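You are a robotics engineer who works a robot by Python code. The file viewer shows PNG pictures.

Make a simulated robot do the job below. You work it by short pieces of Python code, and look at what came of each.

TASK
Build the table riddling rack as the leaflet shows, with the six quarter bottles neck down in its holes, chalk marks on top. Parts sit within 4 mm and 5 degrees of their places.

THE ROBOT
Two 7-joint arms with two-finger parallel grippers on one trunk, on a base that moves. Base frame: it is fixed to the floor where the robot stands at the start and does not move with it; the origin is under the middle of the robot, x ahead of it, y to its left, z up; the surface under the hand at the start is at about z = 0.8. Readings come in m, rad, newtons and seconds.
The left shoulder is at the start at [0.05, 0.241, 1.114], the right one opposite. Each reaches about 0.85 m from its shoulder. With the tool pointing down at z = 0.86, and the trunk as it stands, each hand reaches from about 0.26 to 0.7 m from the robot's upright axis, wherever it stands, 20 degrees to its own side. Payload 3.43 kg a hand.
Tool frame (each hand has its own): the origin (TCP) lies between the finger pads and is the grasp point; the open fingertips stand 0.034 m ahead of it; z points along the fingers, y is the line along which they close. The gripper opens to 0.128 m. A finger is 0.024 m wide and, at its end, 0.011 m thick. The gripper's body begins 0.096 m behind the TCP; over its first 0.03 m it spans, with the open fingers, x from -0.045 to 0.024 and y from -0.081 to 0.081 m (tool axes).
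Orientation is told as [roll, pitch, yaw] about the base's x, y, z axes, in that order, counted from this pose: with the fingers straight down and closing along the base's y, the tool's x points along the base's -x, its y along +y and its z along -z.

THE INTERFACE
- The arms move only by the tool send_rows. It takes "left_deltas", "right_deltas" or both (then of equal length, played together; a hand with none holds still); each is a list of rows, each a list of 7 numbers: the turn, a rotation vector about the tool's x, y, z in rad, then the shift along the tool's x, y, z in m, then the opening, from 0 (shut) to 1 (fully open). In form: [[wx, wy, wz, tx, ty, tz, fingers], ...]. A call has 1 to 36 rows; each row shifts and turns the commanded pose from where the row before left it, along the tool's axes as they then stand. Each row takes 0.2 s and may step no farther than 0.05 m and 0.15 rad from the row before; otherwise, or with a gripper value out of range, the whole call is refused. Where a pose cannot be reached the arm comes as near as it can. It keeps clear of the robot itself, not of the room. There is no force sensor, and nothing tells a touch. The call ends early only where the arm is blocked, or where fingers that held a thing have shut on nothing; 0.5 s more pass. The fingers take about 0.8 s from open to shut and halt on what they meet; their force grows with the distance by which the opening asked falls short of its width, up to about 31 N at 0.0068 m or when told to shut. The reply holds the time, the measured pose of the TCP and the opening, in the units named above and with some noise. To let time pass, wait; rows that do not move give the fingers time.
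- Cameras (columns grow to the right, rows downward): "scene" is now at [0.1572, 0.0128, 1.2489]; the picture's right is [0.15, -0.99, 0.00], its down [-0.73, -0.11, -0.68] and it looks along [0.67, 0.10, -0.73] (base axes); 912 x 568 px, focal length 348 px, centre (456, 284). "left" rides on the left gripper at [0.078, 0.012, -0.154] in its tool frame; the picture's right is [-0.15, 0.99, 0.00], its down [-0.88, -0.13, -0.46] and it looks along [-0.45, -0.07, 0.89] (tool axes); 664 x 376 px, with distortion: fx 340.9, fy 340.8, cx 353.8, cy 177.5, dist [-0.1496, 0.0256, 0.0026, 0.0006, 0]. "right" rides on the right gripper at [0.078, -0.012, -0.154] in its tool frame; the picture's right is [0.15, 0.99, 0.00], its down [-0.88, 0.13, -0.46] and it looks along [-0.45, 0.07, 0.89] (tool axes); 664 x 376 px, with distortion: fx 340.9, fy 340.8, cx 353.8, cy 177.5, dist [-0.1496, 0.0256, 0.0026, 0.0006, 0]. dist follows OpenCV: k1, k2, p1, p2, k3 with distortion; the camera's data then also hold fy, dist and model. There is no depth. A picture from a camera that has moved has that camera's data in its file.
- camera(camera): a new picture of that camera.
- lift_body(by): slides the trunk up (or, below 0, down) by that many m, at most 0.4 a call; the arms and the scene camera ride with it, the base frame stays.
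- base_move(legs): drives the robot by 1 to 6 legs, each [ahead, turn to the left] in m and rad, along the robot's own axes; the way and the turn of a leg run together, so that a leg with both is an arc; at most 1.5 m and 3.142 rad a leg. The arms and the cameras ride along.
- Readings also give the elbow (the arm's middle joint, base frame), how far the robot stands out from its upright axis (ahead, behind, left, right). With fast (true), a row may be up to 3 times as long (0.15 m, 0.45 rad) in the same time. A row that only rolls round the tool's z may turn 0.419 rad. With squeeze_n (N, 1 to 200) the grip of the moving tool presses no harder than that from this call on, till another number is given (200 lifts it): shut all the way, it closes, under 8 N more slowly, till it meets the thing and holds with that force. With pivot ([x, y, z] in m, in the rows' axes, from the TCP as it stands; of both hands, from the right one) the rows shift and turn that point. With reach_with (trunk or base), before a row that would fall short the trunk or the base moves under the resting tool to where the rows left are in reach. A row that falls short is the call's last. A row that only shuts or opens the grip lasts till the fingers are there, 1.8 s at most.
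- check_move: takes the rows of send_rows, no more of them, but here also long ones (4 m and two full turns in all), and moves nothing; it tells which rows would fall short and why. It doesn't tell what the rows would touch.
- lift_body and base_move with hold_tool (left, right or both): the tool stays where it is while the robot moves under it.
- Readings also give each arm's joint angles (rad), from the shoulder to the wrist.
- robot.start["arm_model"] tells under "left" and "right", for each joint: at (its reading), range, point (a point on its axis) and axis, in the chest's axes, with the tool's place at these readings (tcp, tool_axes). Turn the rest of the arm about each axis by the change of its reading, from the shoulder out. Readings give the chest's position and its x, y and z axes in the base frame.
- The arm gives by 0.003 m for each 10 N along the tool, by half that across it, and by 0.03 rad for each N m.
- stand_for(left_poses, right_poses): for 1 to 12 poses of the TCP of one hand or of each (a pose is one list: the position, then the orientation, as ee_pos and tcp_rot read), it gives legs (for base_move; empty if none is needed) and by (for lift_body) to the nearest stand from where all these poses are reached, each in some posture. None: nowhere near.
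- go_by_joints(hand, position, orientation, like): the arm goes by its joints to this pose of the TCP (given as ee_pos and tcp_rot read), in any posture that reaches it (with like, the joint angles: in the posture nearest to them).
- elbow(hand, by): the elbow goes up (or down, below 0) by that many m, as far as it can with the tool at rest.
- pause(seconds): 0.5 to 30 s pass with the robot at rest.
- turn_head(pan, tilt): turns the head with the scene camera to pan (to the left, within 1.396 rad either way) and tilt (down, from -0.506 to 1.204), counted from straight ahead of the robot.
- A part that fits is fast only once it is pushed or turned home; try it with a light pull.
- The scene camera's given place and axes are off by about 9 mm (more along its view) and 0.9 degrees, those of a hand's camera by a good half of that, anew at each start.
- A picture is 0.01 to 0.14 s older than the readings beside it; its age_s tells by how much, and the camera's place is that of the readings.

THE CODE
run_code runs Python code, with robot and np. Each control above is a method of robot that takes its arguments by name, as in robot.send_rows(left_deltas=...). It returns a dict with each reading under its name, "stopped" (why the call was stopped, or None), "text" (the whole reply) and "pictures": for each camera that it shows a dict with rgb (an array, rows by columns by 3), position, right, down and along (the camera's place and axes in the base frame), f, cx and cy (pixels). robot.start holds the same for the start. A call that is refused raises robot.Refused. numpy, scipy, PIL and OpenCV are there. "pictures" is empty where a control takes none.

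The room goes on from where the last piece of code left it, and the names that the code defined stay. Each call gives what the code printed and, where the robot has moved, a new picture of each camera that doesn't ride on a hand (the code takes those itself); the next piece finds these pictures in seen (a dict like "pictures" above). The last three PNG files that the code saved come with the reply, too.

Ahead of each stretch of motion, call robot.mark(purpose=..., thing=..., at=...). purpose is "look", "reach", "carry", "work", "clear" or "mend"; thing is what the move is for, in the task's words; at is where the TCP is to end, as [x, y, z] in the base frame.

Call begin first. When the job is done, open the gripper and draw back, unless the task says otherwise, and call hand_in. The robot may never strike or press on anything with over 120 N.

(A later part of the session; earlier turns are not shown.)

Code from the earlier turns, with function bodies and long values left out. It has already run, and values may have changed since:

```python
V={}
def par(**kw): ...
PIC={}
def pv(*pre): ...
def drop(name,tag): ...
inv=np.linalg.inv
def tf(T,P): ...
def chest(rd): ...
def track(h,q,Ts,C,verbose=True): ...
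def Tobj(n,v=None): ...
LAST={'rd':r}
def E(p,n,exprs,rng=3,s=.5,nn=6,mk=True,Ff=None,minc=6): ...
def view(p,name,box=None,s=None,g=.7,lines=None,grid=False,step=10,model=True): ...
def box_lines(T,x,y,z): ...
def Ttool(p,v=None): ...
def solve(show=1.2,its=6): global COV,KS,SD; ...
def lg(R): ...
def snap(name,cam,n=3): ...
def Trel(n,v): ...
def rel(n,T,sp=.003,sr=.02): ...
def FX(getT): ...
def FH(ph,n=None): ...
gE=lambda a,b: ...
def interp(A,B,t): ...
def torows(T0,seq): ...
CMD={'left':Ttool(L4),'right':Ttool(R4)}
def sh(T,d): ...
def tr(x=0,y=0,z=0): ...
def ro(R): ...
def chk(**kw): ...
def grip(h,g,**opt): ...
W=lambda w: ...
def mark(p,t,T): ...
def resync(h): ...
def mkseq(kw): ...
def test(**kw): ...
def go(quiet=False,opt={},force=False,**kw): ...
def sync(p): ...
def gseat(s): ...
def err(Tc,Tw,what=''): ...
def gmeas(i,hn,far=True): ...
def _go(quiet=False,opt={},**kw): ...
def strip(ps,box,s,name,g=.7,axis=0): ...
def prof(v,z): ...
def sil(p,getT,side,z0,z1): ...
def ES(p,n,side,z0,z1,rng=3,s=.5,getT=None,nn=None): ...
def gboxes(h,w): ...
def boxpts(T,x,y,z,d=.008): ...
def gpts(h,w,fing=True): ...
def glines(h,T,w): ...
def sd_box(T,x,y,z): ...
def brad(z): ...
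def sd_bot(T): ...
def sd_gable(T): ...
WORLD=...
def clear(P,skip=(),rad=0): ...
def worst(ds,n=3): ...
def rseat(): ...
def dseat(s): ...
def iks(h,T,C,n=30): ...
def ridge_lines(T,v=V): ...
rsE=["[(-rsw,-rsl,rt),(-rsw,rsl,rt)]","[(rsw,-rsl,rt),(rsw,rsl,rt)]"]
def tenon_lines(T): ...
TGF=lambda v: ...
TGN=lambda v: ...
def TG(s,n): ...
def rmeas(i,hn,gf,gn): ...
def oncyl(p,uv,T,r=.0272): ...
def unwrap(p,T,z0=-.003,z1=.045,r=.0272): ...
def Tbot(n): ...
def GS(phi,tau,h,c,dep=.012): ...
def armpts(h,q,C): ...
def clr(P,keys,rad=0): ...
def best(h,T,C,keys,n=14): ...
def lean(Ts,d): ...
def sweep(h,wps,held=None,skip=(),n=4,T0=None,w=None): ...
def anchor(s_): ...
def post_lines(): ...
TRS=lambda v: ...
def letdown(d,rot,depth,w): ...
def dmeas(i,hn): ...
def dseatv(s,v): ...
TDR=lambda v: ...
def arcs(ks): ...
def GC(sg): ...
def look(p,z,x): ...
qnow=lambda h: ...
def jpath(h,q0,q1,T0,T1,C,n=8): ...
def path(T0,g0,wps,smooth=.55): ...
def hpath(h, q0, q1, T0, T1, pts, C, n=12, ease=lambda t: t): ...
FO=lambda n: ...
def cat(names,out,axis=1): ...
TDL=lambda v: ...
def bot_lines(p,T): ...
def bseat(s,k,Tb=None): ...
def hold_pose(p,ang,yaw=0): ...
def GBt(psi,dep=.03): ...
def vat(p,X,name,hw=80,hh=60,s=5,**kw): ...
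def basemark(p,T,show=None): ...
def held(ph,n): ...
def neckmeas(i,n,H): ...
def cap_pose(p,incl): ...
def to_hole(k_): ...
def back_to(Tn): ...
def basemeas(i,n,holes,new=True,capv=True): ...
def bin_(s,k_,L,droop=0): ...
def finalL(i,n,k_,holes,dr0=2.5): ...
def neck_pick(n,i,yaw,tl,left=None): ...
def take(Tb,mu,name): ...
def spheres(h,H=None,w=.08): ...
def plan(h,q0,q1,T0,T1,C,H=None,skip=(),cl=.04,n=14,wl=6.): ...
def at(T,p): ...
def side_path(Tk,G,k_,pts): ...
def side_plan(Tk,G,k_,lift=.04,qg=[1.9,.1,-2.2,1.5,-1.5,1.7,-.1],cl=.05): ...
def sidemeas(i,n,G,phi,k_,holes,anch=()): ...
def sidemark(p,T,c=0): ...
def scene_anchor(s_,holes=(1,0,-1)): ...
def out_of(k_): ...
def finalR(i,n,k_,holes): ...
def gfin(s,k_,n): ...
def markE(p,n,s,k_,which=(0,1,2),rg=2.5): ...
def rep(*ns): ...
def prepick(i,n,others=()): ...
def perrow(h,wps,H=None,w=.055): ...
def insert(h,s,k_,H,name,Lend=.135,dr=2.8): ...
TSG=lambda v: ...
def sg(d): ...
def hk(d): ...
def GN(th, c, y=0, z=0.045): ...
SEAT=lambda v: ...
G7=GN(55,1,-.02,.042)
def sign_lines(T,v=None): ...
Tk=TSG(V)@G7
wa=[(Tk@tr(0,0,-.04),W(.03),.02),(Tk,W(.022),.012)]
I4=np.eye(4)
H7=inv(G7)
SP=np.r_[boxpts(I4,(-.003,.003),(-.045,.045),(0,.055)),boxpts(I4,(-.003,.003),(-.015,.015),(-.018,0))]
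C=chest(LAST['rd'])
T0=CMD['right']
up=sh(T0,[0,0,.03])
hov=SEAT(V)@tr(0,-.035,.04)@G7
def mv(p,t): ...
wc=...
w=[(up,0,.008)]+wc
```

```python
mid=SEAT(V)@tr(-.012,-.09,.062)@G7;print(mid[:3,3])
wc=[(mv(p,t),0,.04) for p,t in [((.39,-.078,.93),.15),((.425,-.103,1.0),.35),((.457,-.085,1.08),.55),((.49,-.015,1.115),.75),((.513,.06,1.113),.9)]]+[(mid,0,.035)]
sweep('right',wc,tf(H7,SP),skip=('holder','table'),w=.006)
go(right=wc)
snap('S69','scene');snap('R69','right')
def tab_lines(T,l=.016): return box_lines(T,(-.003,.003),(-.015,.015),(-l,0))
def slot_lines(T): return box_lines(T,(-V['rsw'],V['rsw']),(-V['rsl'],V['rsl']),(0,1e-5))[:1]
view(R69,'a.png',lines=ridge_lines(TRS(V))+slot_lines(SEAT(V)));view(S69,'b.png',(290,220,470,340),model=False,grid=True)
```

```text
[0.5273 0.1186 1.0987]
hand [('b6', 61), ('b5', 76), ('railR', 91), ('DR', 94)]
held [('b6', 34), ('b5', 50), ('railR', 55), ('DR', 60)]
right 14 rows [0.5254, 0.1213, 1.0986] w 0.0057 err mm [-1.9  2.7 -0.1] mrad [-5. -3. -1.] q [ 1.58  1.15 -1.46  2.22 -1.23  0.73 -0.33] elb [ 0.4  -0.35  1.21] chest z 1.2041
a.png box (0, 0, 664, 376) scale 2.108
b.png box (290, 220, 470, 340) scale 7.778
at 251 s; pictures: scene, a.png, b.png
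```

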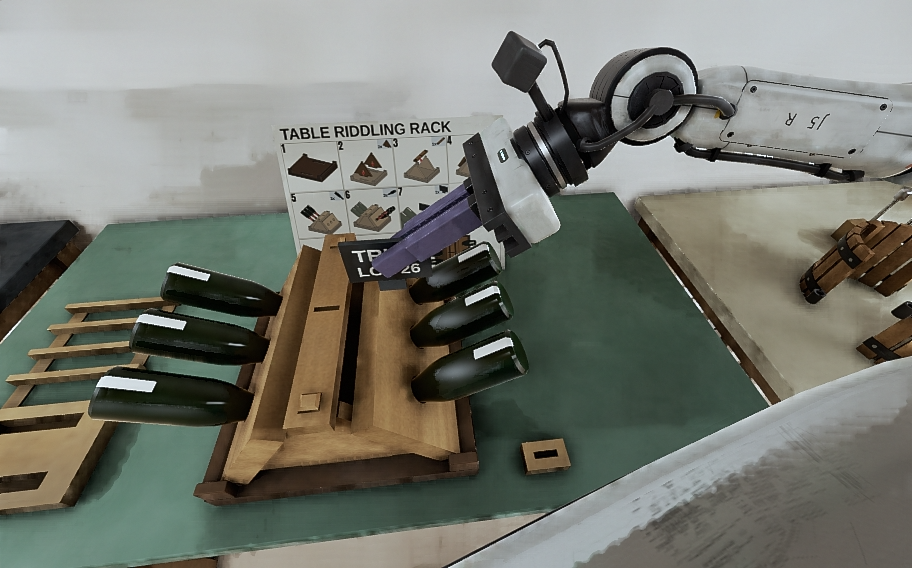

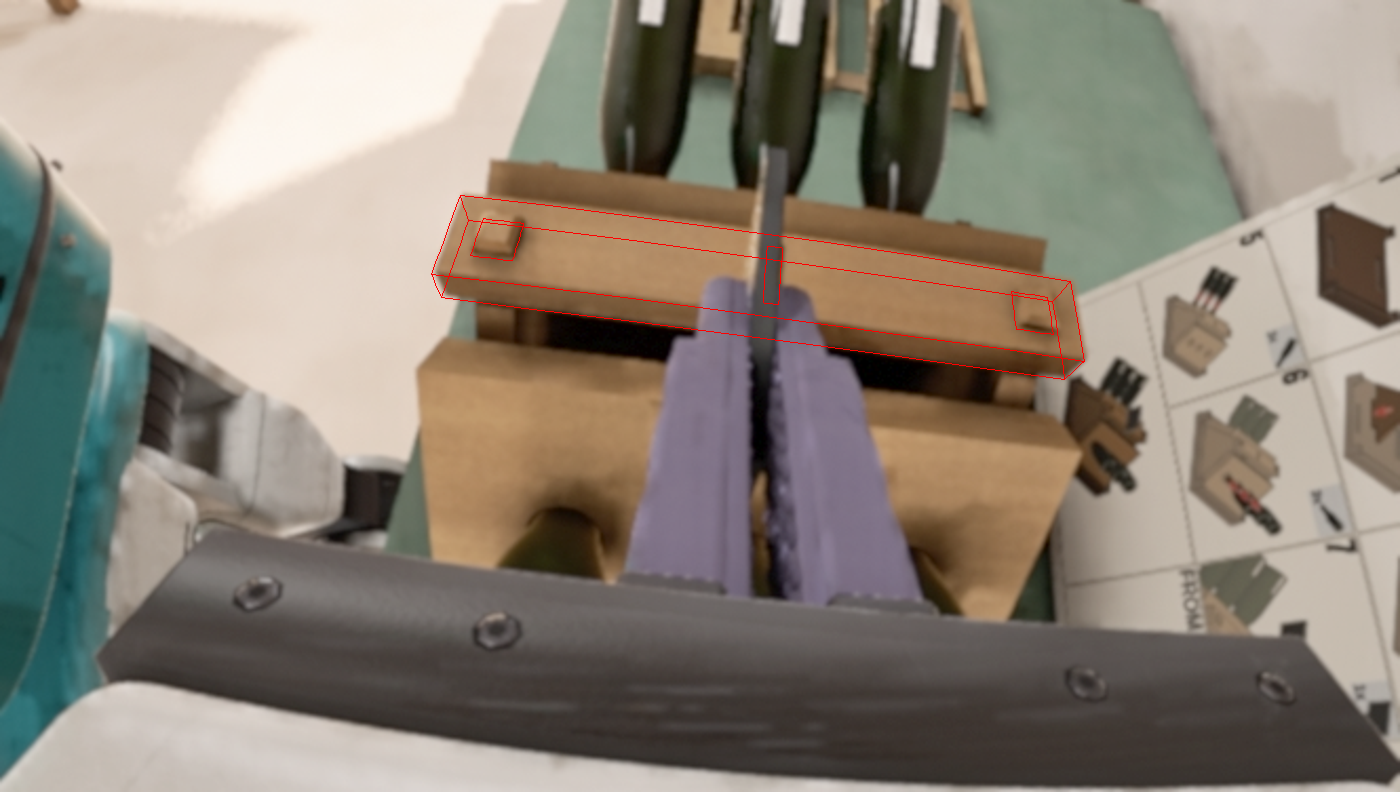

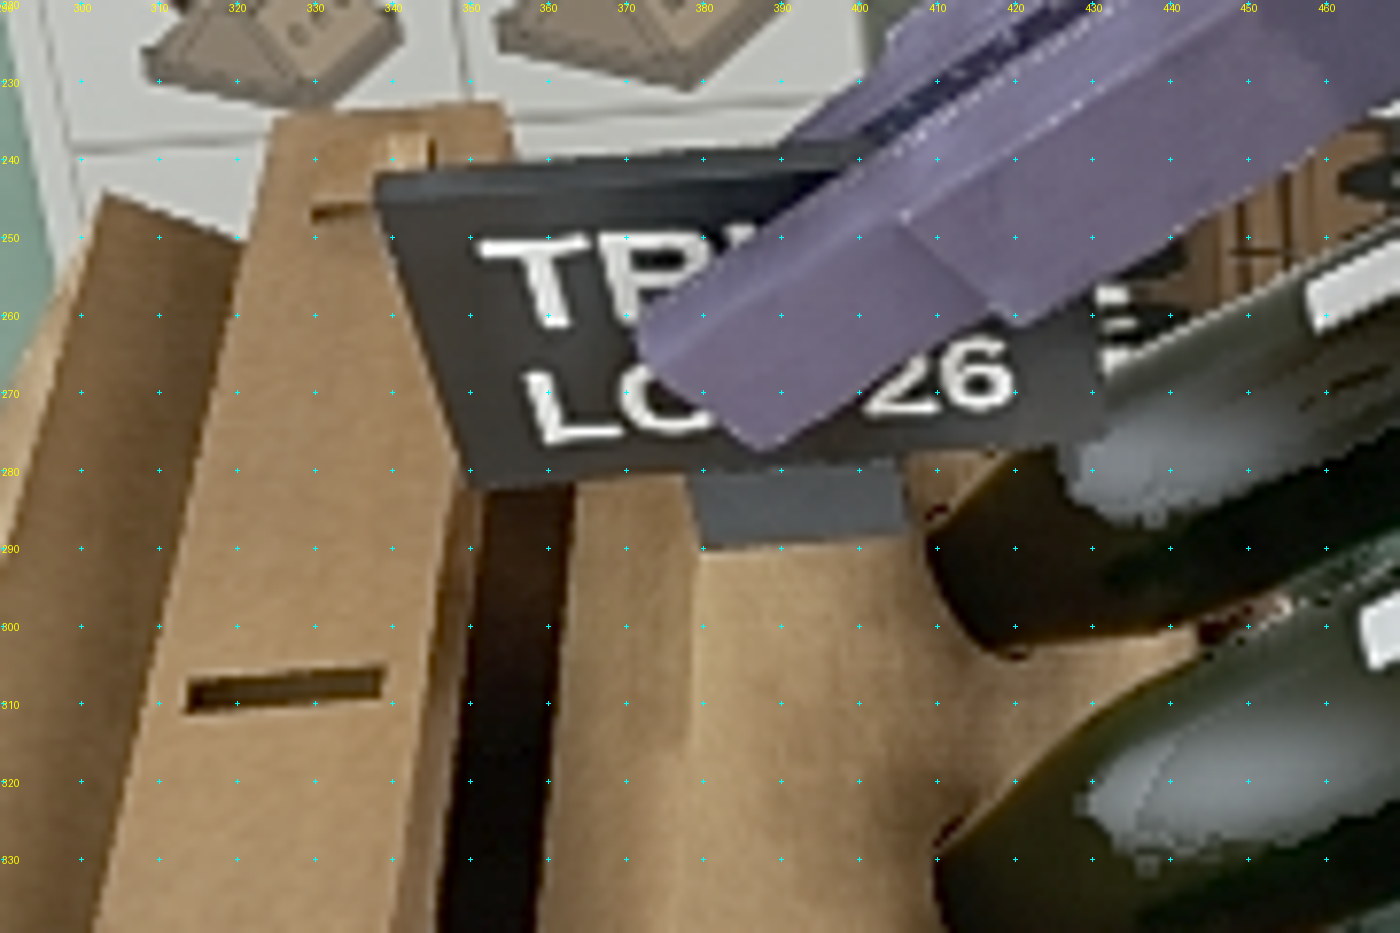

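```python
rel('RN',np.eye(4),[.0005,.001,.0003],[.004,.001,.002]);TRN=lambda v:TRS(v)@tr(0,0,v['rt'])@Trel('RN',v)
rel('H7',inv(G7),[.0003,.001,.001],[.008,.002,.002]);par(tbl=(.016,.004),tbw=(.015,.001),tbt=(.003,.0002))
drop('S66','ERS:'+rsE[0]);drop('S66','ERS:'+rsE[1])
slE=['[(-rsw,-rsl,0),(-rsw,rsl,0)]','[(rsw,-rsl,0),(rsw,rsl,0)]'];slS=['[(-rsw,rsl,0),(rsw,rsl,0)]','[(-rsw,-rsl,0),(rsw,-rsl,0)]']
def ridgeS(s_,slot=True,far=True):
    E(s_,'B',["[(-bl,-bw,0),(-bl,bw,0)]"],2,.6)
    E(s_,'RN',['[(-.09,rw,0),(-.01,rw,0)]','[(-rl,-rw,0),(-rl,rw,0)]']+(['[(rl,-rw,0),(rl,rw,0)]'] if far else []),2,.5,nn=4,Ff=FX(TRN))
    if slot: E(s_,'RN',slE,1.5,.4,nn=3,Ff=FX(TRN));E(s_,'RN',slS,2,.4,nn=1,Ff=FX(TRN))
def ridgeR(r_,rg=3):
    E(r_,'RN',['[(-rl,-rw,0),(-rl,rw,0)]','[(rl,-rw,0),(rl,rw,0)]','[(-.11,rw,0),(-.03,rw,0)]','[(.03,rw,0),(.11,rw,0)]','[(-.09,-rw,-rt),(-.04,-rw,-rt)]','[(.04,-rw,-rt),(.09,-rw,-rt)]'],rg,.5,nn=4,Ff=FX(TRN),mk=False)
def signS(s_,r_,rg=2,tab=True):
    f=FH(r_,'H7');E(s_,'H7',['[(sgt,0,sgh),(sgt,sgw,sgh)]','[(-sgt,sgw,0),(-sgt,sgw,sgh)]','[(-sgt,.016,0),(-sgt,sgw,0)]'],rg,.4,nn=4,Ff=f)
    if tab: E(s_,'H7',['[(-tbt,-tbw,-tbl),(-tbt,tbw,-tbl)]'],rg,.4,nn=3,Ff=f);E(s_,'H7',['[(-tbt,tbw,0),(-tbt,tbw,-tbl)]','[(tbt,-tbw,-.007),(tbt,-tbw,-tbl)]'],rg,.4,nn=1,Ff=f)
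def signR(r_):
    f=FH(r_,'H7');E(r_,'H7',['[(sgt,.006,sgh),(sgt,.028,sgh)]','[(-sgt,.006,sgh),(-sgt,.028,sgh)]'],2.5,.6,nn=3,Ff=f,mk=False);E(r_,'H7',['[(-sgt,sgw,sgh),(sgt,sgw,sgh)]'],3,.6,nn=1,Ff=f,mk=False)
for rg in (3,2):
    ridgeS(S66);ridgeS(S69);ridgeR(R69,rg+1);signS(S69,R69,rg);signR(R69);solve(3,its=3)
pv('RN_');pv('H7_');pv('tb');pv('sg');pv('rs');pv('rl')
Hs=Trel('H7',V);Ts_=Ttool(R69)@Hs
view(R69,'a.png',(190,50,530,230));view(S69,'b.png',(290,220,470,340),lines=sign_lines(Ts_))
```

```text
rms 0.376 its 3
rms 0.375 its 3
RN_0=0.0003(0.4)  RN_1=0.0005(0.5)  RN_2=0.0001(0.3)  RN_3=0.0011(3.9)  RN_4=-0.0001(1.0)  RN_5=-0.0002(1.8)
H7_0=-0.0001(0.2)  H7_1=-0.0006(0.5)  H7_2=-0.0001(0.5)  H7_3=0.0037(6.1)  H7_4=-0.0002(1.9)  H7_5=0.0001(2.0)
tbl=0.0168(0.6)  tbw=0.0147(0.3)  tbt=0.0030(0.2)
sgw=0.0444(0.2)  sgt=0.0029(0.1)  sgh=0.0543(0.3)
rsx=0.1217(0.2)  rsl=0.0154(0.1)  rsw=0.0034(0.1)
rl=0.1447(0.3)
a.png box (190, 50, 530, 230) scale 4.118
b.png box (290, 220, 470, 340) scale 7.778
at 251 s; pictures: a.png, b.png
```

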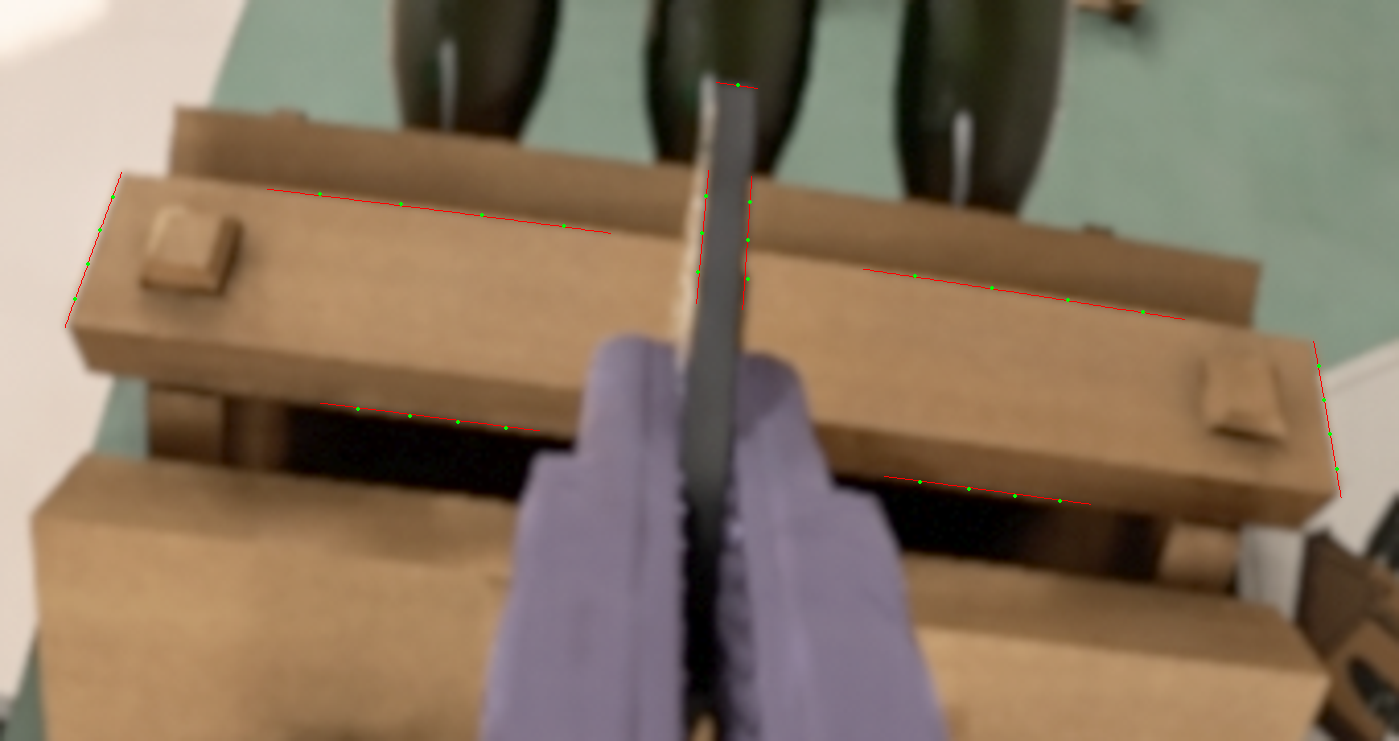

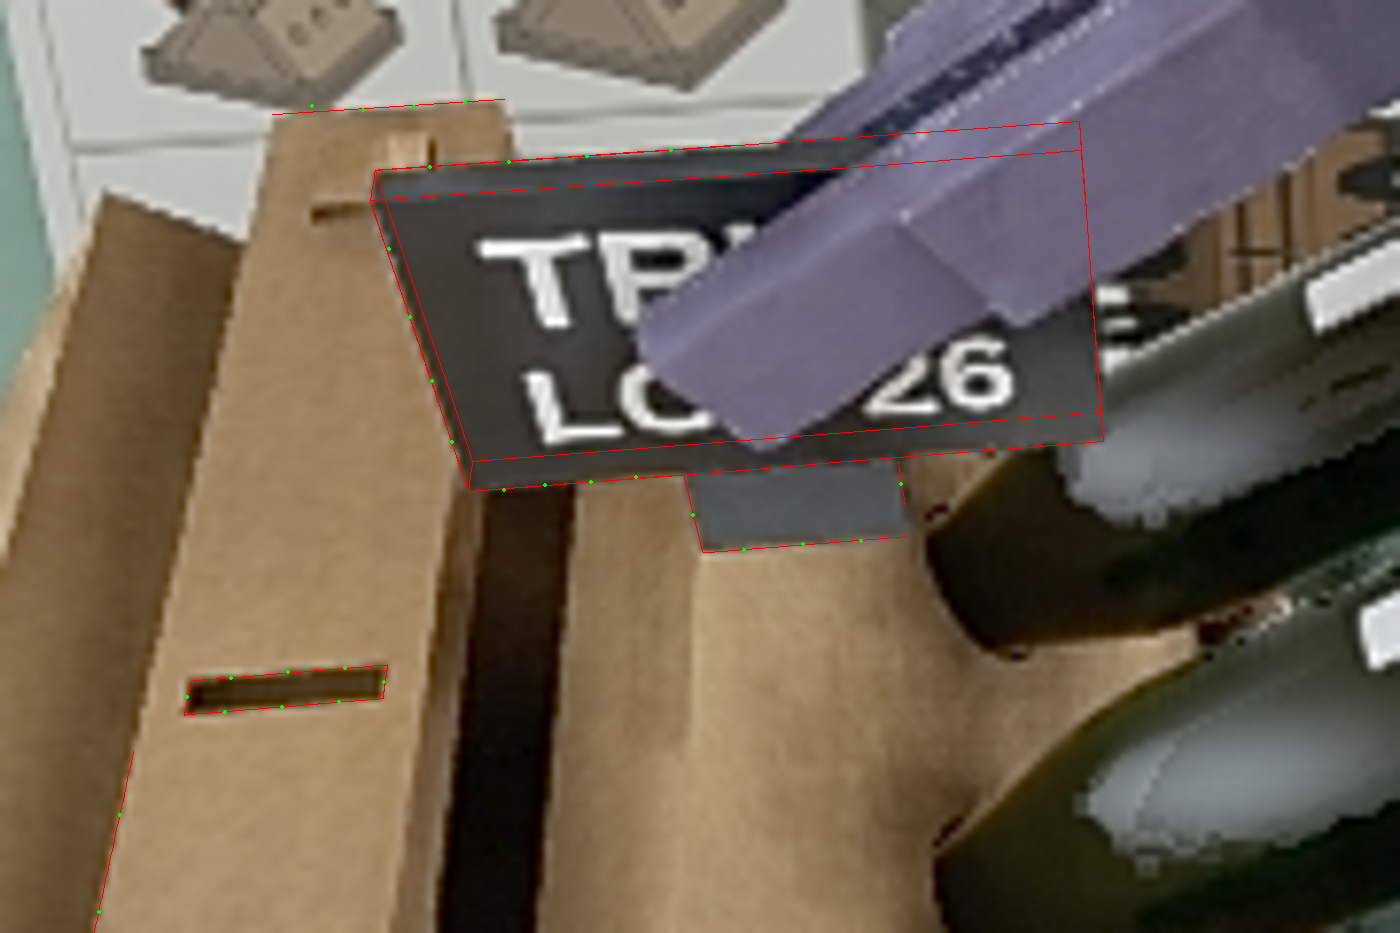

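```python
sync(R69);Gs=inv(Trel('H7',V));S_=TRN(V)
w=[(S_@tr(-.004,-.035,.052)@Gs,0,.03),(S_@tr(0,-.006,.037)@Gs,0,.018),(S_@tr(0,0,.029)@Gs,0,.008),(S_@tr(0,0,.025)@Gs,0,.004)]
sweep('right',w,tf(H7,SP),w=.006);go(right=w)
snap('S70','scene');snap('R70','right')
def signmeas(i,slot=True,tab=True):
    s_,r_=PIC[f'S{i}'],PIC[f'R{i}']
    for rg in (3,2):
        ridgeS(s_,slot);ridgeR(r_,rg+1);signS(s_,r_,rg,tab);signR(r_);solve(3,its=3)
    d=inv(TRN(V))@Ttool(r_)@Trel('H7',V)@tr(0,0,-V['tbl']);print('tab tip vs slot mm',(d[:3,3]*1e3).round(2),'mrad',(lg(d[:3,:3])*1e3).round(1));pv('H7_');pv('tb')
signmeas(70)
view(R70,'a.png',(120,60,600,300));view(S70,'b.png',(265,235,385,325))
```

```text
hand [('ridge', 39), ('DL', 75), ('DR', 78), ('gN', 91)]
held [('ridge', 8), ('DL', 41), ('DR', 42), ('b5', 82)]
right 8 rows [0.5472, 0.2068, 1.0633] w 0.0057 err mm [ 0.6 -1.6  1.4] mrad [ 3. -3.  1.] q [ 1.55  0.84 -1.57  2.06 -1.48  0.61 -0.14] elb [ 0.46 -0.28  1.2 ] chest z 1.204
rms 0.377 its 3
rms 0.378 its 3
tab tip vs slot mm [ 1.53 -1.09  8.11] mrad [ 7.2 -2.4  1.6]
H7_0=-0.0000(0.2)  H7_1=-0.0005(0.4)  H7_2=-0.0001(0.5)  H7_3=0.0061(5.5)  H7_4=-0.0002(1.9)  H7_5=0.0000(2.0)
tbl=0.0171(0.5)  tbw=0.0150(0.3)  tbt=0.0031(0.2)
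a.png box (120, 60, 600, 300) scale 2.917
b.png box (265, 235, 385, 325) scale 11.667
at 252 s; pictures: scene, a.png, b.png
```

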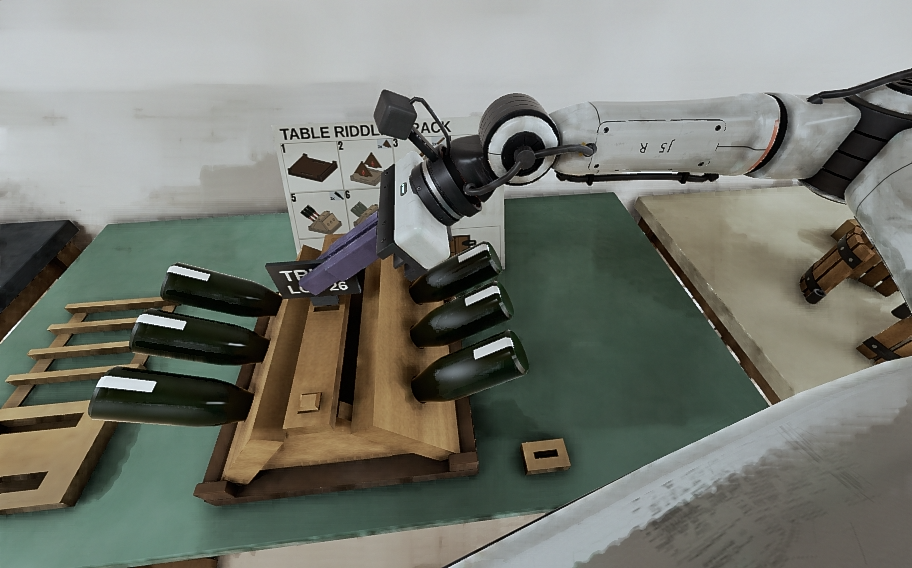

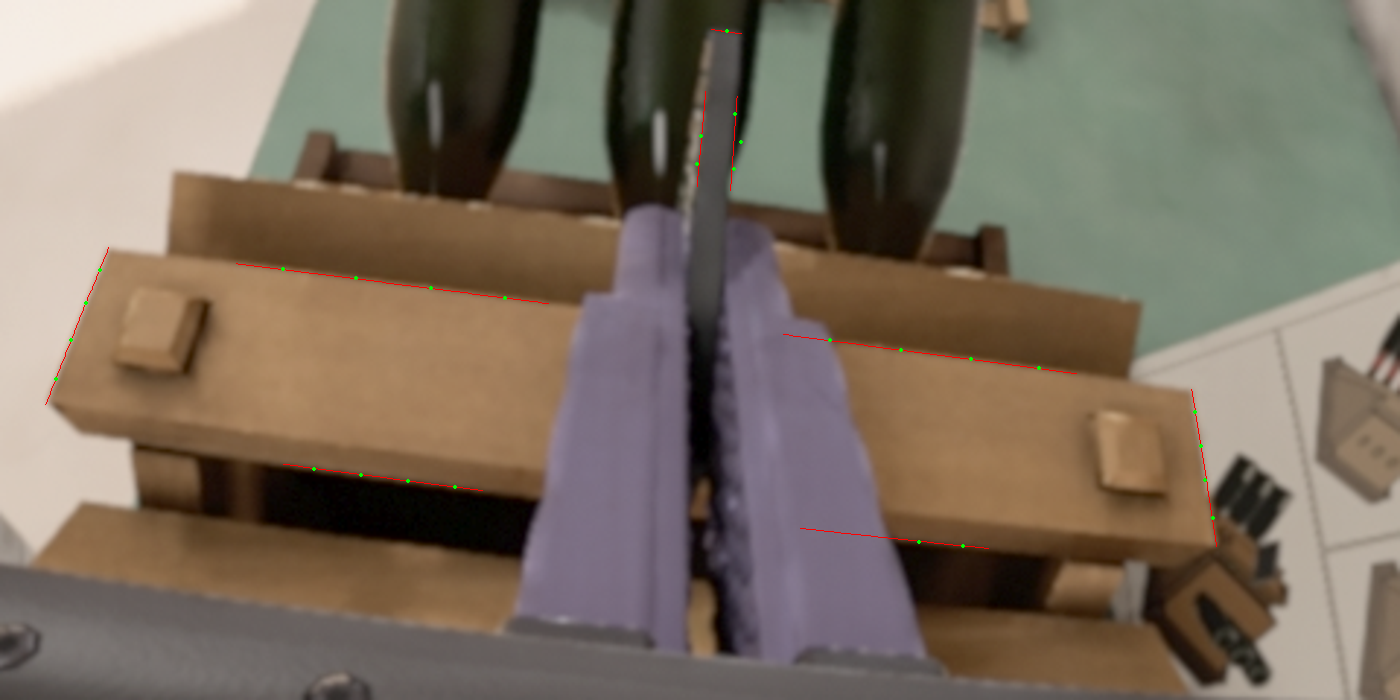

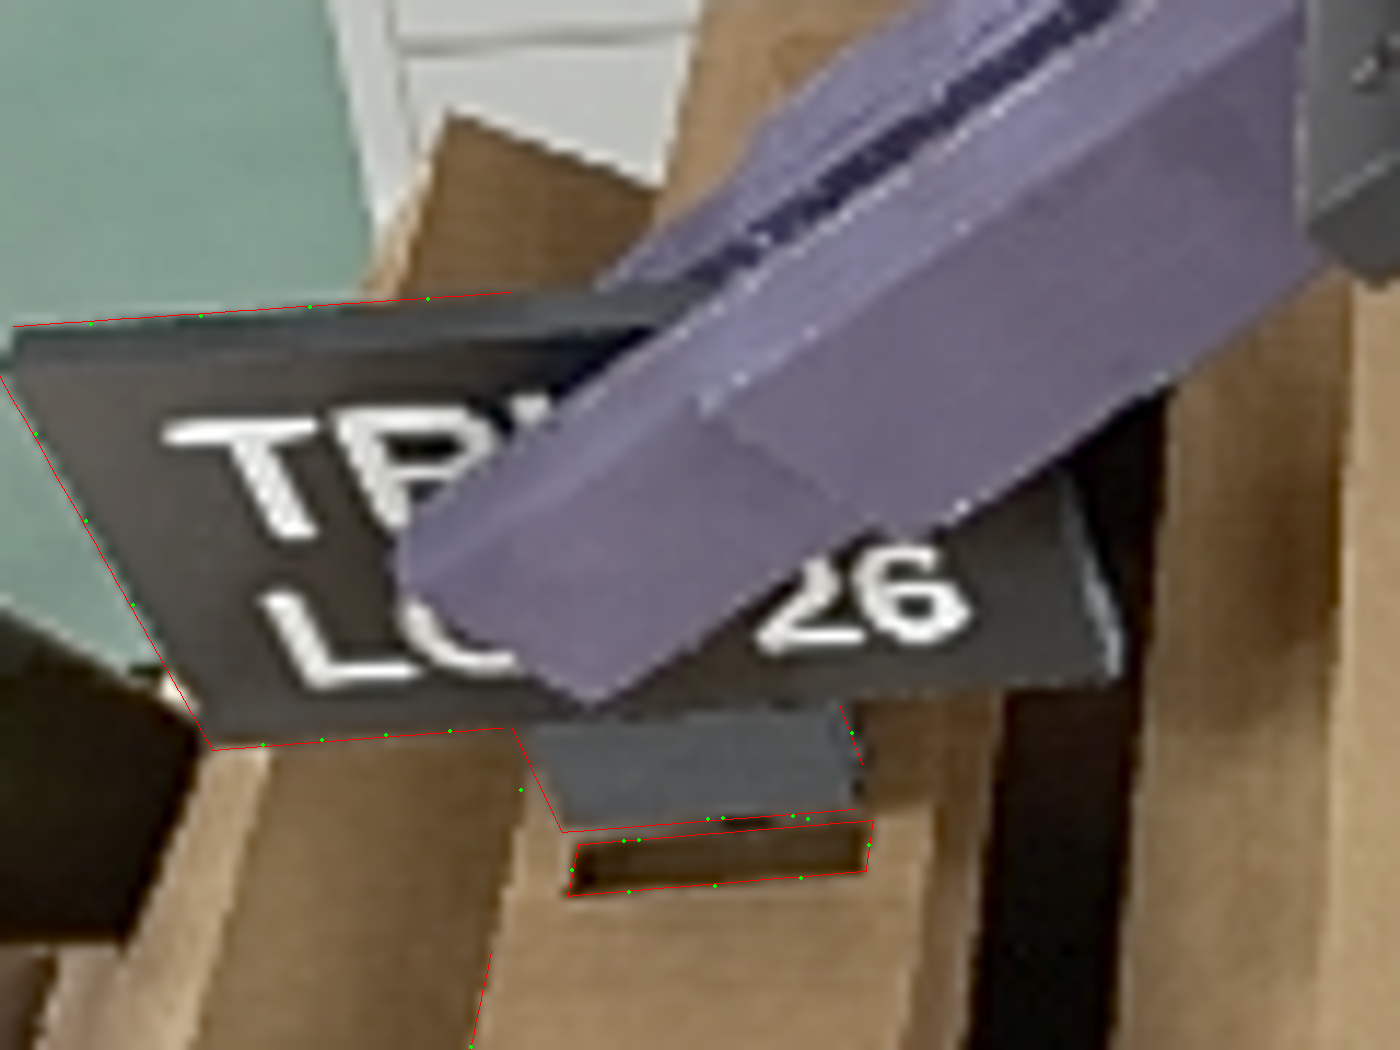

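```python
for e_ in ('EH7:[(-tbt,-tbw,-tbl),(-tbt,tbw,-tbl)]','EH7:[(-tbt,tbw,0),(-tbt,tbw,-tbl)]','ERN:'+slE[1],'ERN:[(rl,-rw,0),(rl,rw,0)]'): drop('S70',e_)
drop('R70','EH7:[(sgt,.006,sgh),(sgt,.028,sgh)]')
solve(3,its=3)
def tipoff(r_):
    d=inv(TRN(V))@Ttool(r_)@Trel('H7',V)@tr(0,0,-V['tbl']);print('tab tip vs slot mm',(d[:3,3]*1e3).round(2),'mrad',(lg(d[:3,:3])*1e3).round(1));return d
tipoff(R70);pv('H7_');pv('tb');pv('RN_')
def signmeas(i,slot=True):
    s_,r_=PIC[f'S{i}'],PIC[f'R{i}']
    for rg in (3,2):
        ridgeS(s_,False,False);ridgeR(r_,rg+1);signS(s_,r_,rg,False)
        if slot: E(s_,'RN',slE[:1],1.5,.4,nn=3,Ff=FX(TRN))
        solve(3,its=3)
    return tipoff(r_)
sync(R70);Gs=inv(Trel('H7',V));S_=TRN(V)
mark('work','set the sign into the ridge slot',S_@Gs)
go(right=[(S_@tr(0,0,.0225)@Gs,0,.003),(S_@tr(0,0,.019)@Gs,0,.002)])
snap('S71','scene');snap('R71','right');d=signmeas(71)
Ts_=Ttool(R71)@Trel('H7',V)
view(R71,'a.png',(120,60,600,300));view(S71,'b.png',(295,285,365,330),lines=tab_lines(Ts_,V['tbl'])+slot_lines(TRN(V)));view(S71,'c.png',(295,285,365,330),s=12,model=False)
```

```text
rms 0.373 its 3
tab tip vs slot mm [ 1.53 -1.46  8.73] mrad [ 4.9 -2.7  1.7]
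H7_0=-0.0001(0.2)  H7_1=-0.0008(0.4)  H7_2=0.0001(0.5)  H7_3=0.0040(5.5)  H7_4=-0.0006(1.9)  H7_5=0.0000(2.0)
tbl=0.0168(0.6)  tbw=0.0147(0.3)  tbt=0.0030(0.2)
RN_0=0.0003(0.4)  RN_1=0.0006(0.5)  RN_2=0.0001(0.3)  RN_3=0.0008(3.8)  RN_4=-0.0001(1.0)  RN_5=-0.0002(1.7)
right 5 rows [0.5455, 0.21, 1.0561] w 0.0057 err mm [-1.1  1.3  0.1] mrad [-6. -1.  2.] q [ 1.55  0.83 -1.58  2.06 -1.5   0.61 -0.12] elb [ 0.47 -0.28  1.2 ] chest z 1.204
rms 0.372 its 3
rms 0.372 its 3
tab tip vs slot mm [-0.56  0.69  1.76] mrad [-4.7 -0.5  1.8]
a.png box (120, 60, 600, 300) scale 2.917
b.png box (295, 285, 365, 330) scale 20.0
c.png box (295, 285, 365, 330) scale 12
at 254 s; pictures: scene, a.png, b.png, c.png
```

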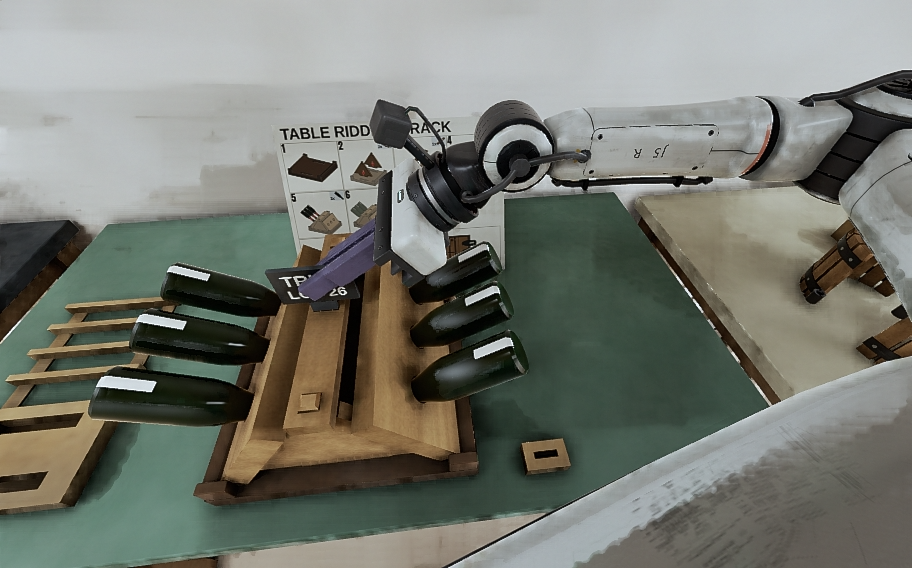

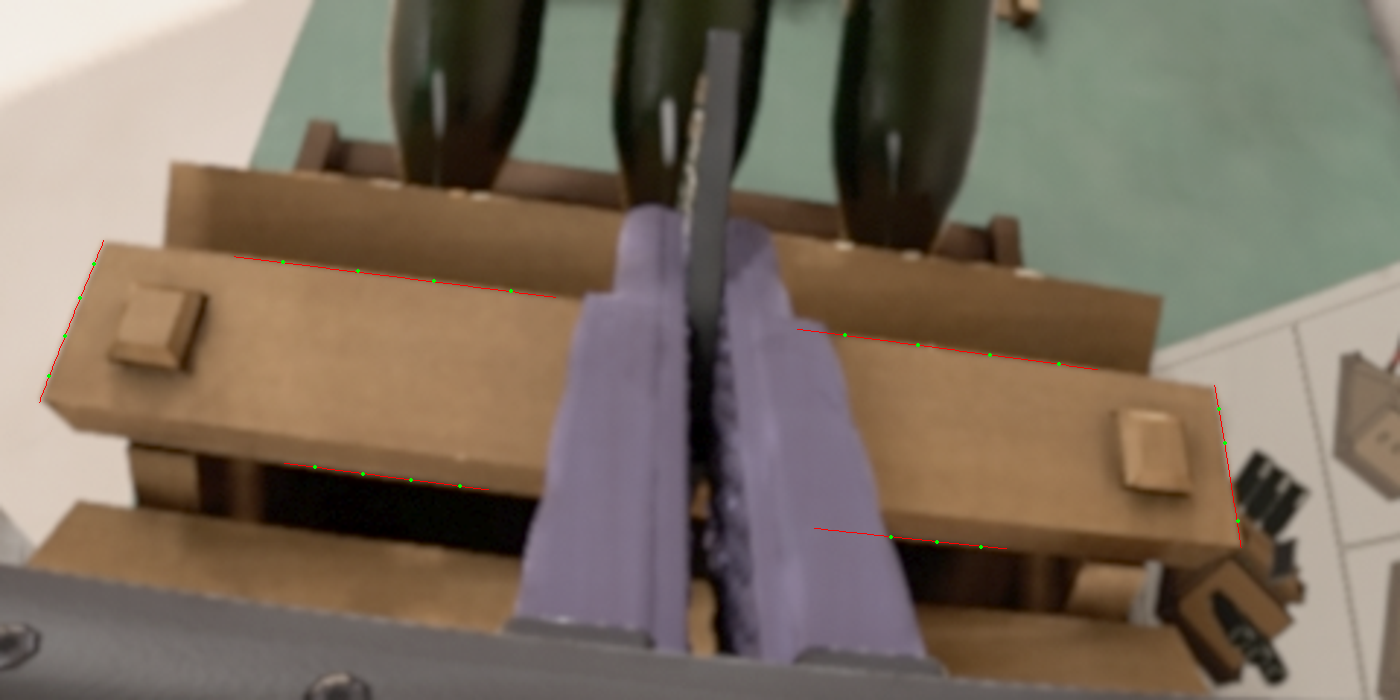

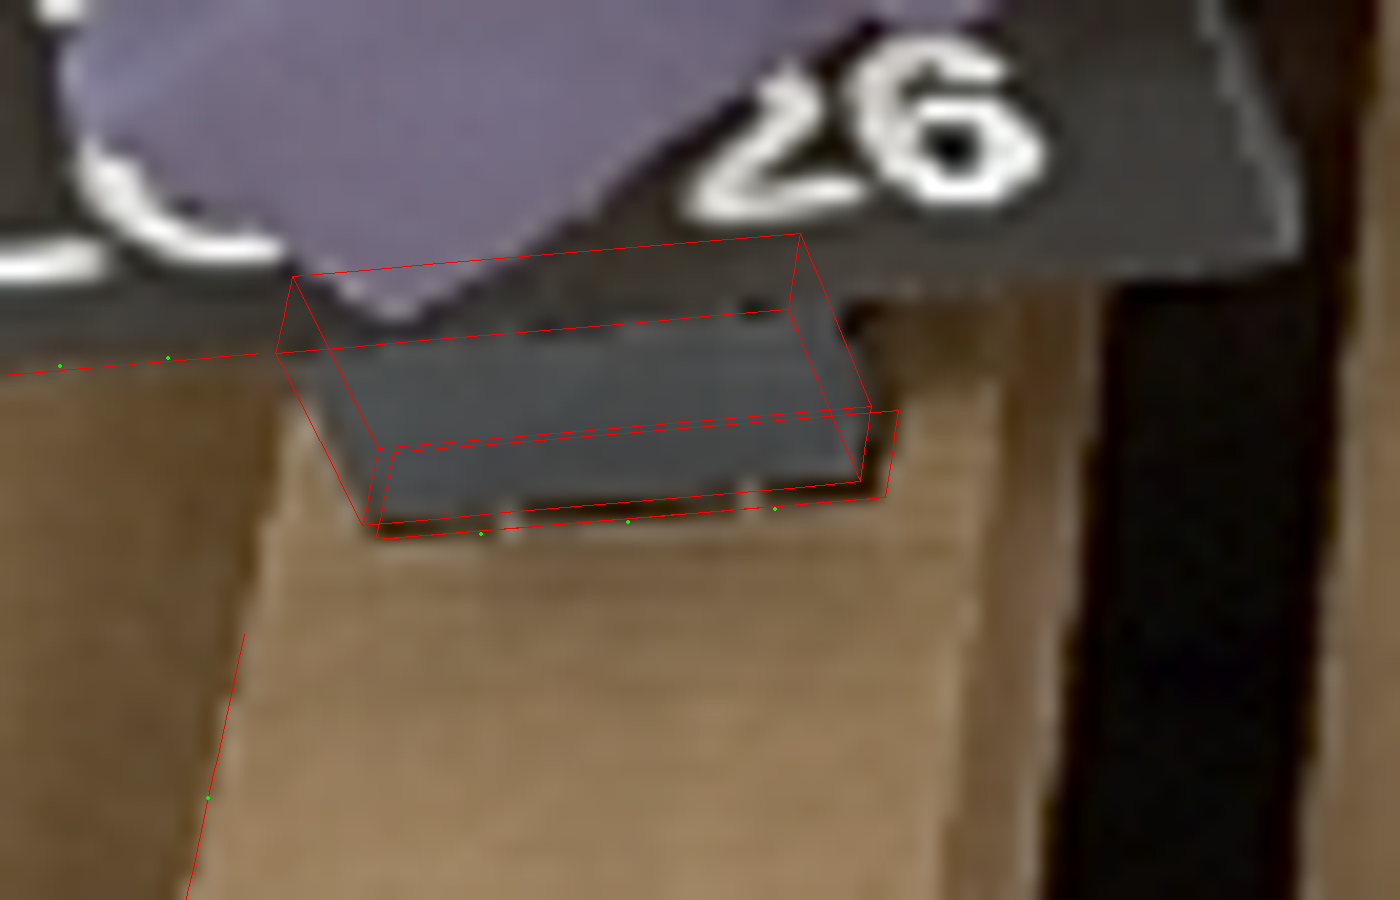

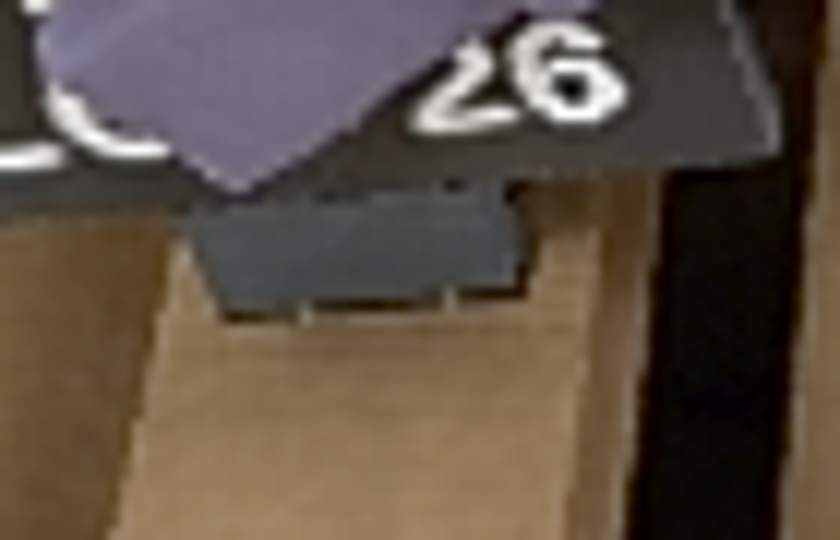

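```python
sync(R71);T0=CMD['right'];R_=TRN(V)[:3,:3]
go(right=[(sh(T0,R_@[.00045,-.00045,-.001]),0,.002),(sh(T0,R_@[.00045,-.00045,-.0048]),0,.002)])
snap('S72','scene');snap('R72','right');d=signmeas(72,False)
Ts_=Ttool(R72)@Trel('H7',V)
view(R72,'a.png',(120,60,600,300),lines=sign_lines(Ts_));view(S72,'b.png',(255,255,375,330),lines=sign_lines(Ts_));view(S72,'c.png',(295,285,365,330),s=12,model=False)
```

```text
right 5 rows [0.5465, 0.2082, 1.0504] w 0.0057 err mm [ 0.  -1.2 -0.6] mrad [-0. -1. -1.] q [ 1.53  0.83 -1.58  2.05 -1.5   0.6  -0.13] elb [ 0.47 -0.28  1.2 ] chest z 1.204
rms 0.37 its 3
rms 0.37 its 3
tab tip vs slot mm [ 0.4  -0.21 -3.64] mrad [-3.6 -1.1  0.4]
a.png box (120, 60, 600, 300) scale 2.917
b.png box (255, 255, 375, 330) scale 11.667
c.png box (295, 285, 365, 330) scale 12
at 255 s; pictures: scene, a.png, b.png, c.png
```

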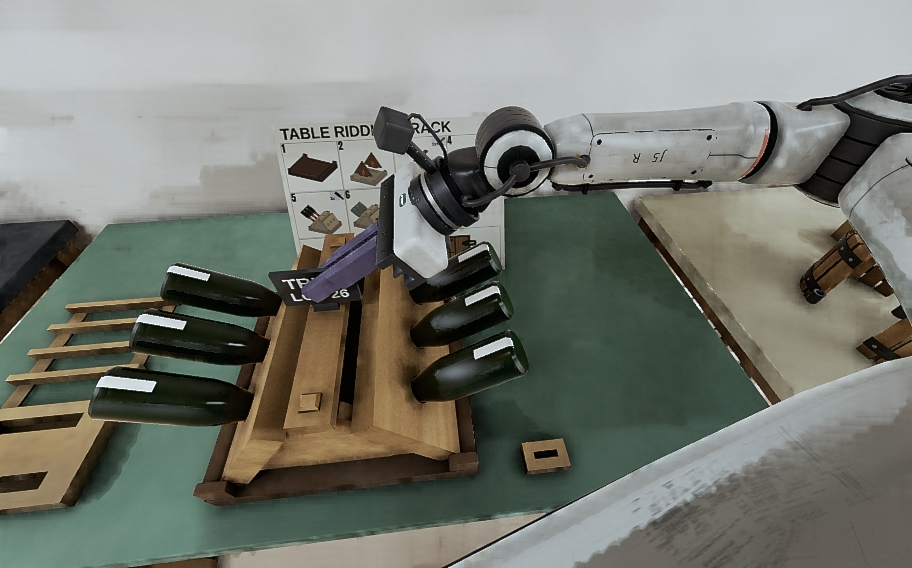

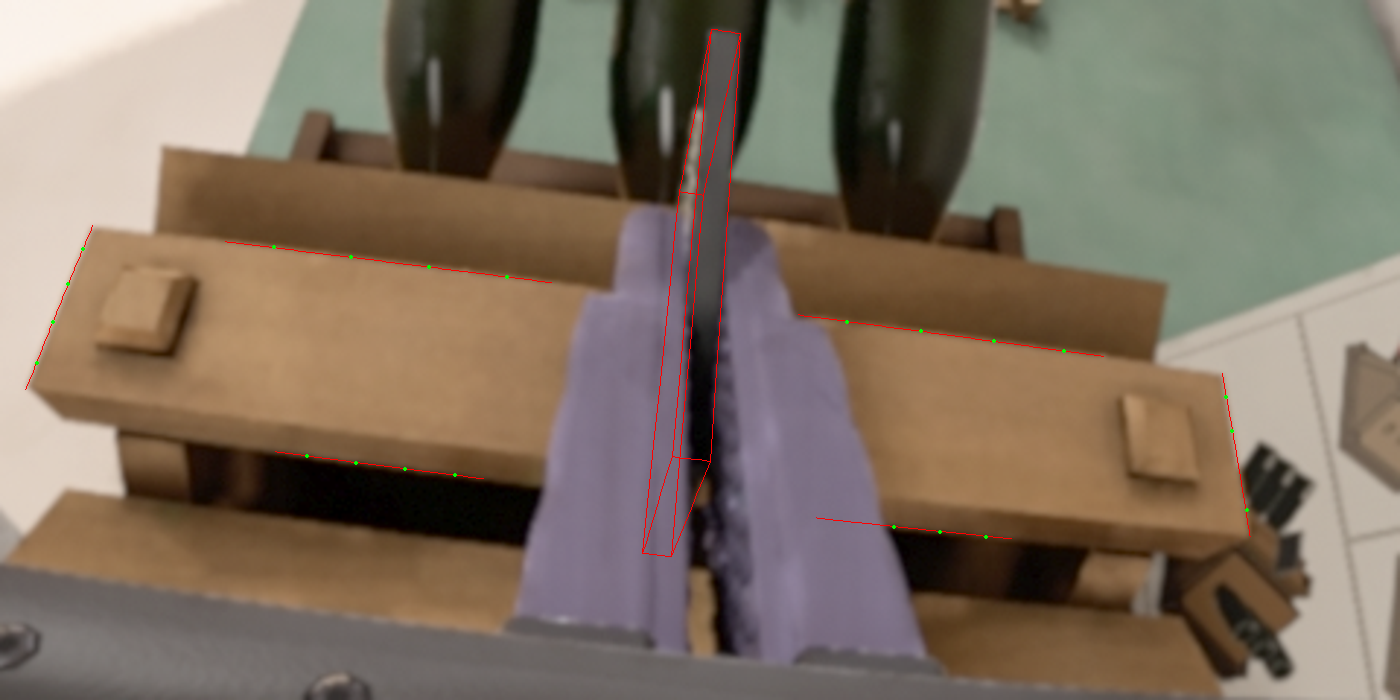

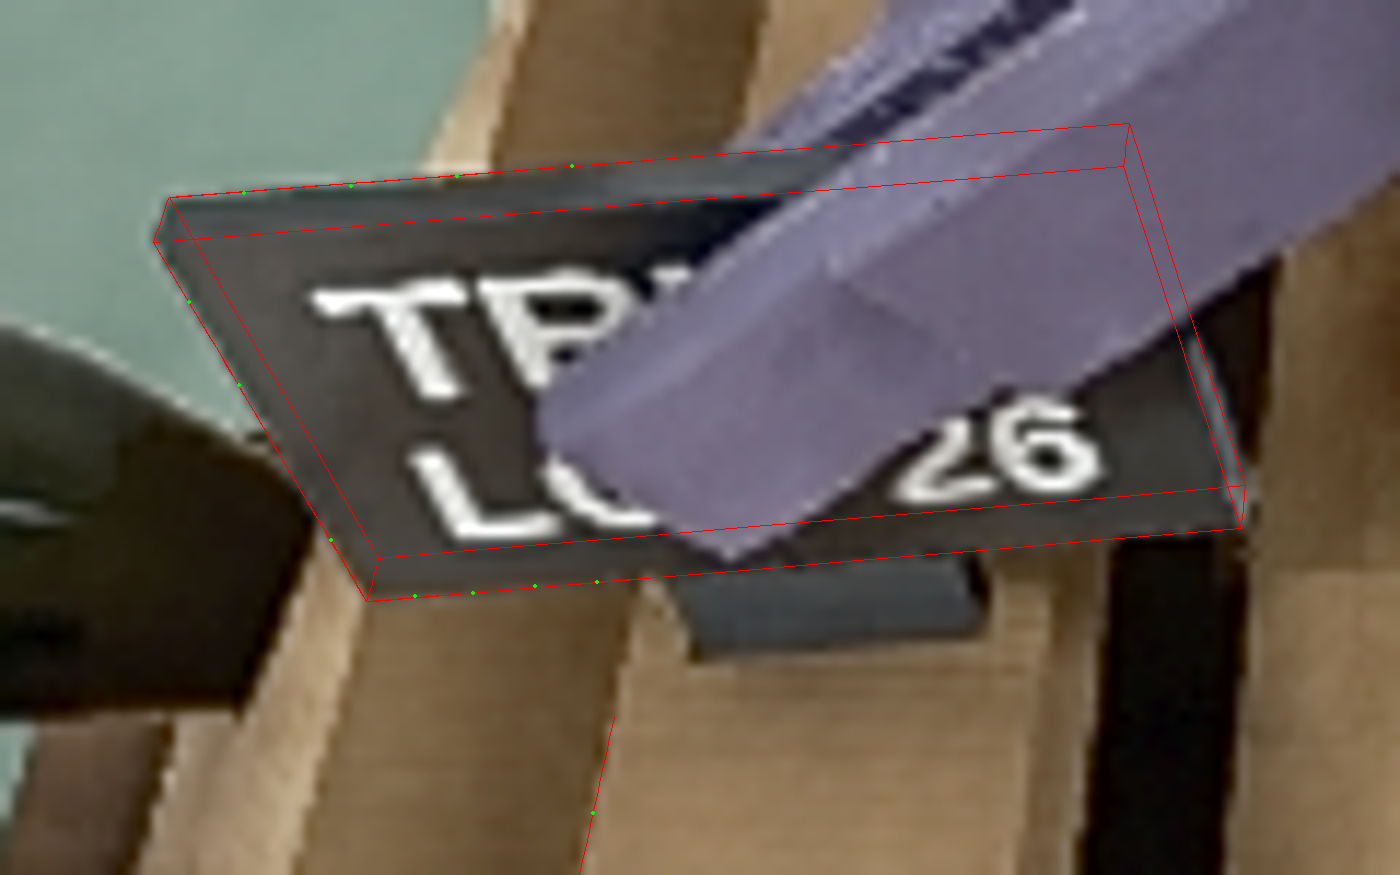

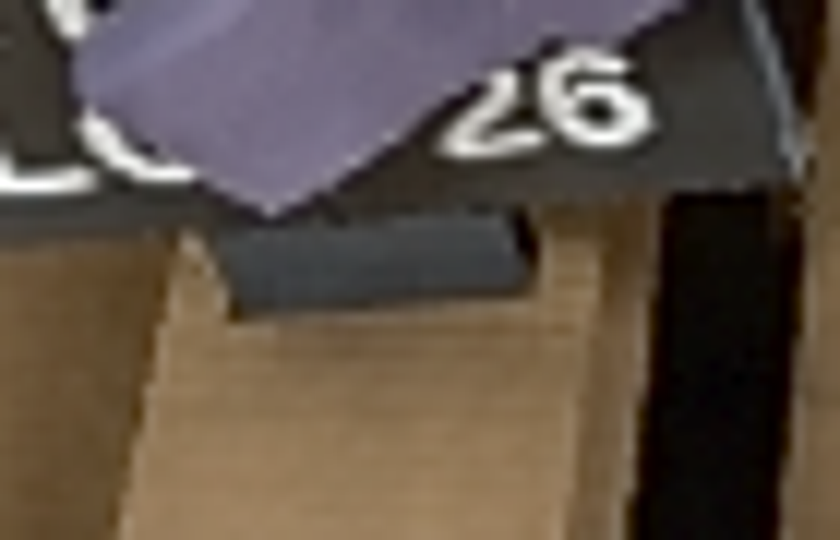

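```python
sync(R72);T0=CMD['right'];rem=V['tbl']+d[2,3]
go(right=[(sh(T0,R_@[-.0002,.0001,-rem+.002]),0,.004),(sh(T0,R_@[-.0002,.0001,-rem-.003]),0,.002)])
snap('S73','scene');snap('R73','right')
rel('SF',np.eye(4),[.0005,.0007,.002],[.03,.03,.02]);TSF=lambda v:TRN(v)@Trel('SF',v)
for rg in (3,2):
    ridgeS(S73,False,False);ridgeR(R73,rg+1)
    E(S73,'SF',['[(sgt,0,sgh),(sgt,sgw,sgh)]','[(-sgt,sgw,.02),(-sgt,sgw,sgh)]','[(-sgt,-.02,0),(-sgt,sgw,0)]'],rg,.4,nn=5,Ff=FX(TSF));solve(3,its=3)
pv('SF_');tipoff(R73)
view(R73,'a.png',(100,60,600,300),lines=sign_lines(TRN(V)));view(S73,'b.png',(255,255,375,330),lines=sign_lines(TRN(V)))
```

```text
right 8 rows [0.5459, 0.2088, 1.0381] w 0.0057 err mm [-0.8 -0.1  3.9] mrad [ 4. -4.  3.] q [ 1.51  0.83 -1.6   2.05 -1.54  0.57 -0.14] elb [ 0.47 -0.28  1.19] chest z 1.2037
rms 0.369 its 3
rms 0.369 its 3
SF_0=-0.0001(0.5)  SF_1=0.0005(0.6)  SF_2=0.0007(0.9)  SF_3=0.0004(18.5)  SF_4=-0.0052(12.4)  SF_5=-0.0020(16.4)
tab tip vs slot mm [ -0.04   0.41 -16.22] mrad [ 1.6 -4.3  2. ]
a.png box (100, 60, 600, 300) scale 2.8
b.png box (255, 255, 375, 330) scale 11.667
at 256 s; pictures: scene, a.png, b.png
```

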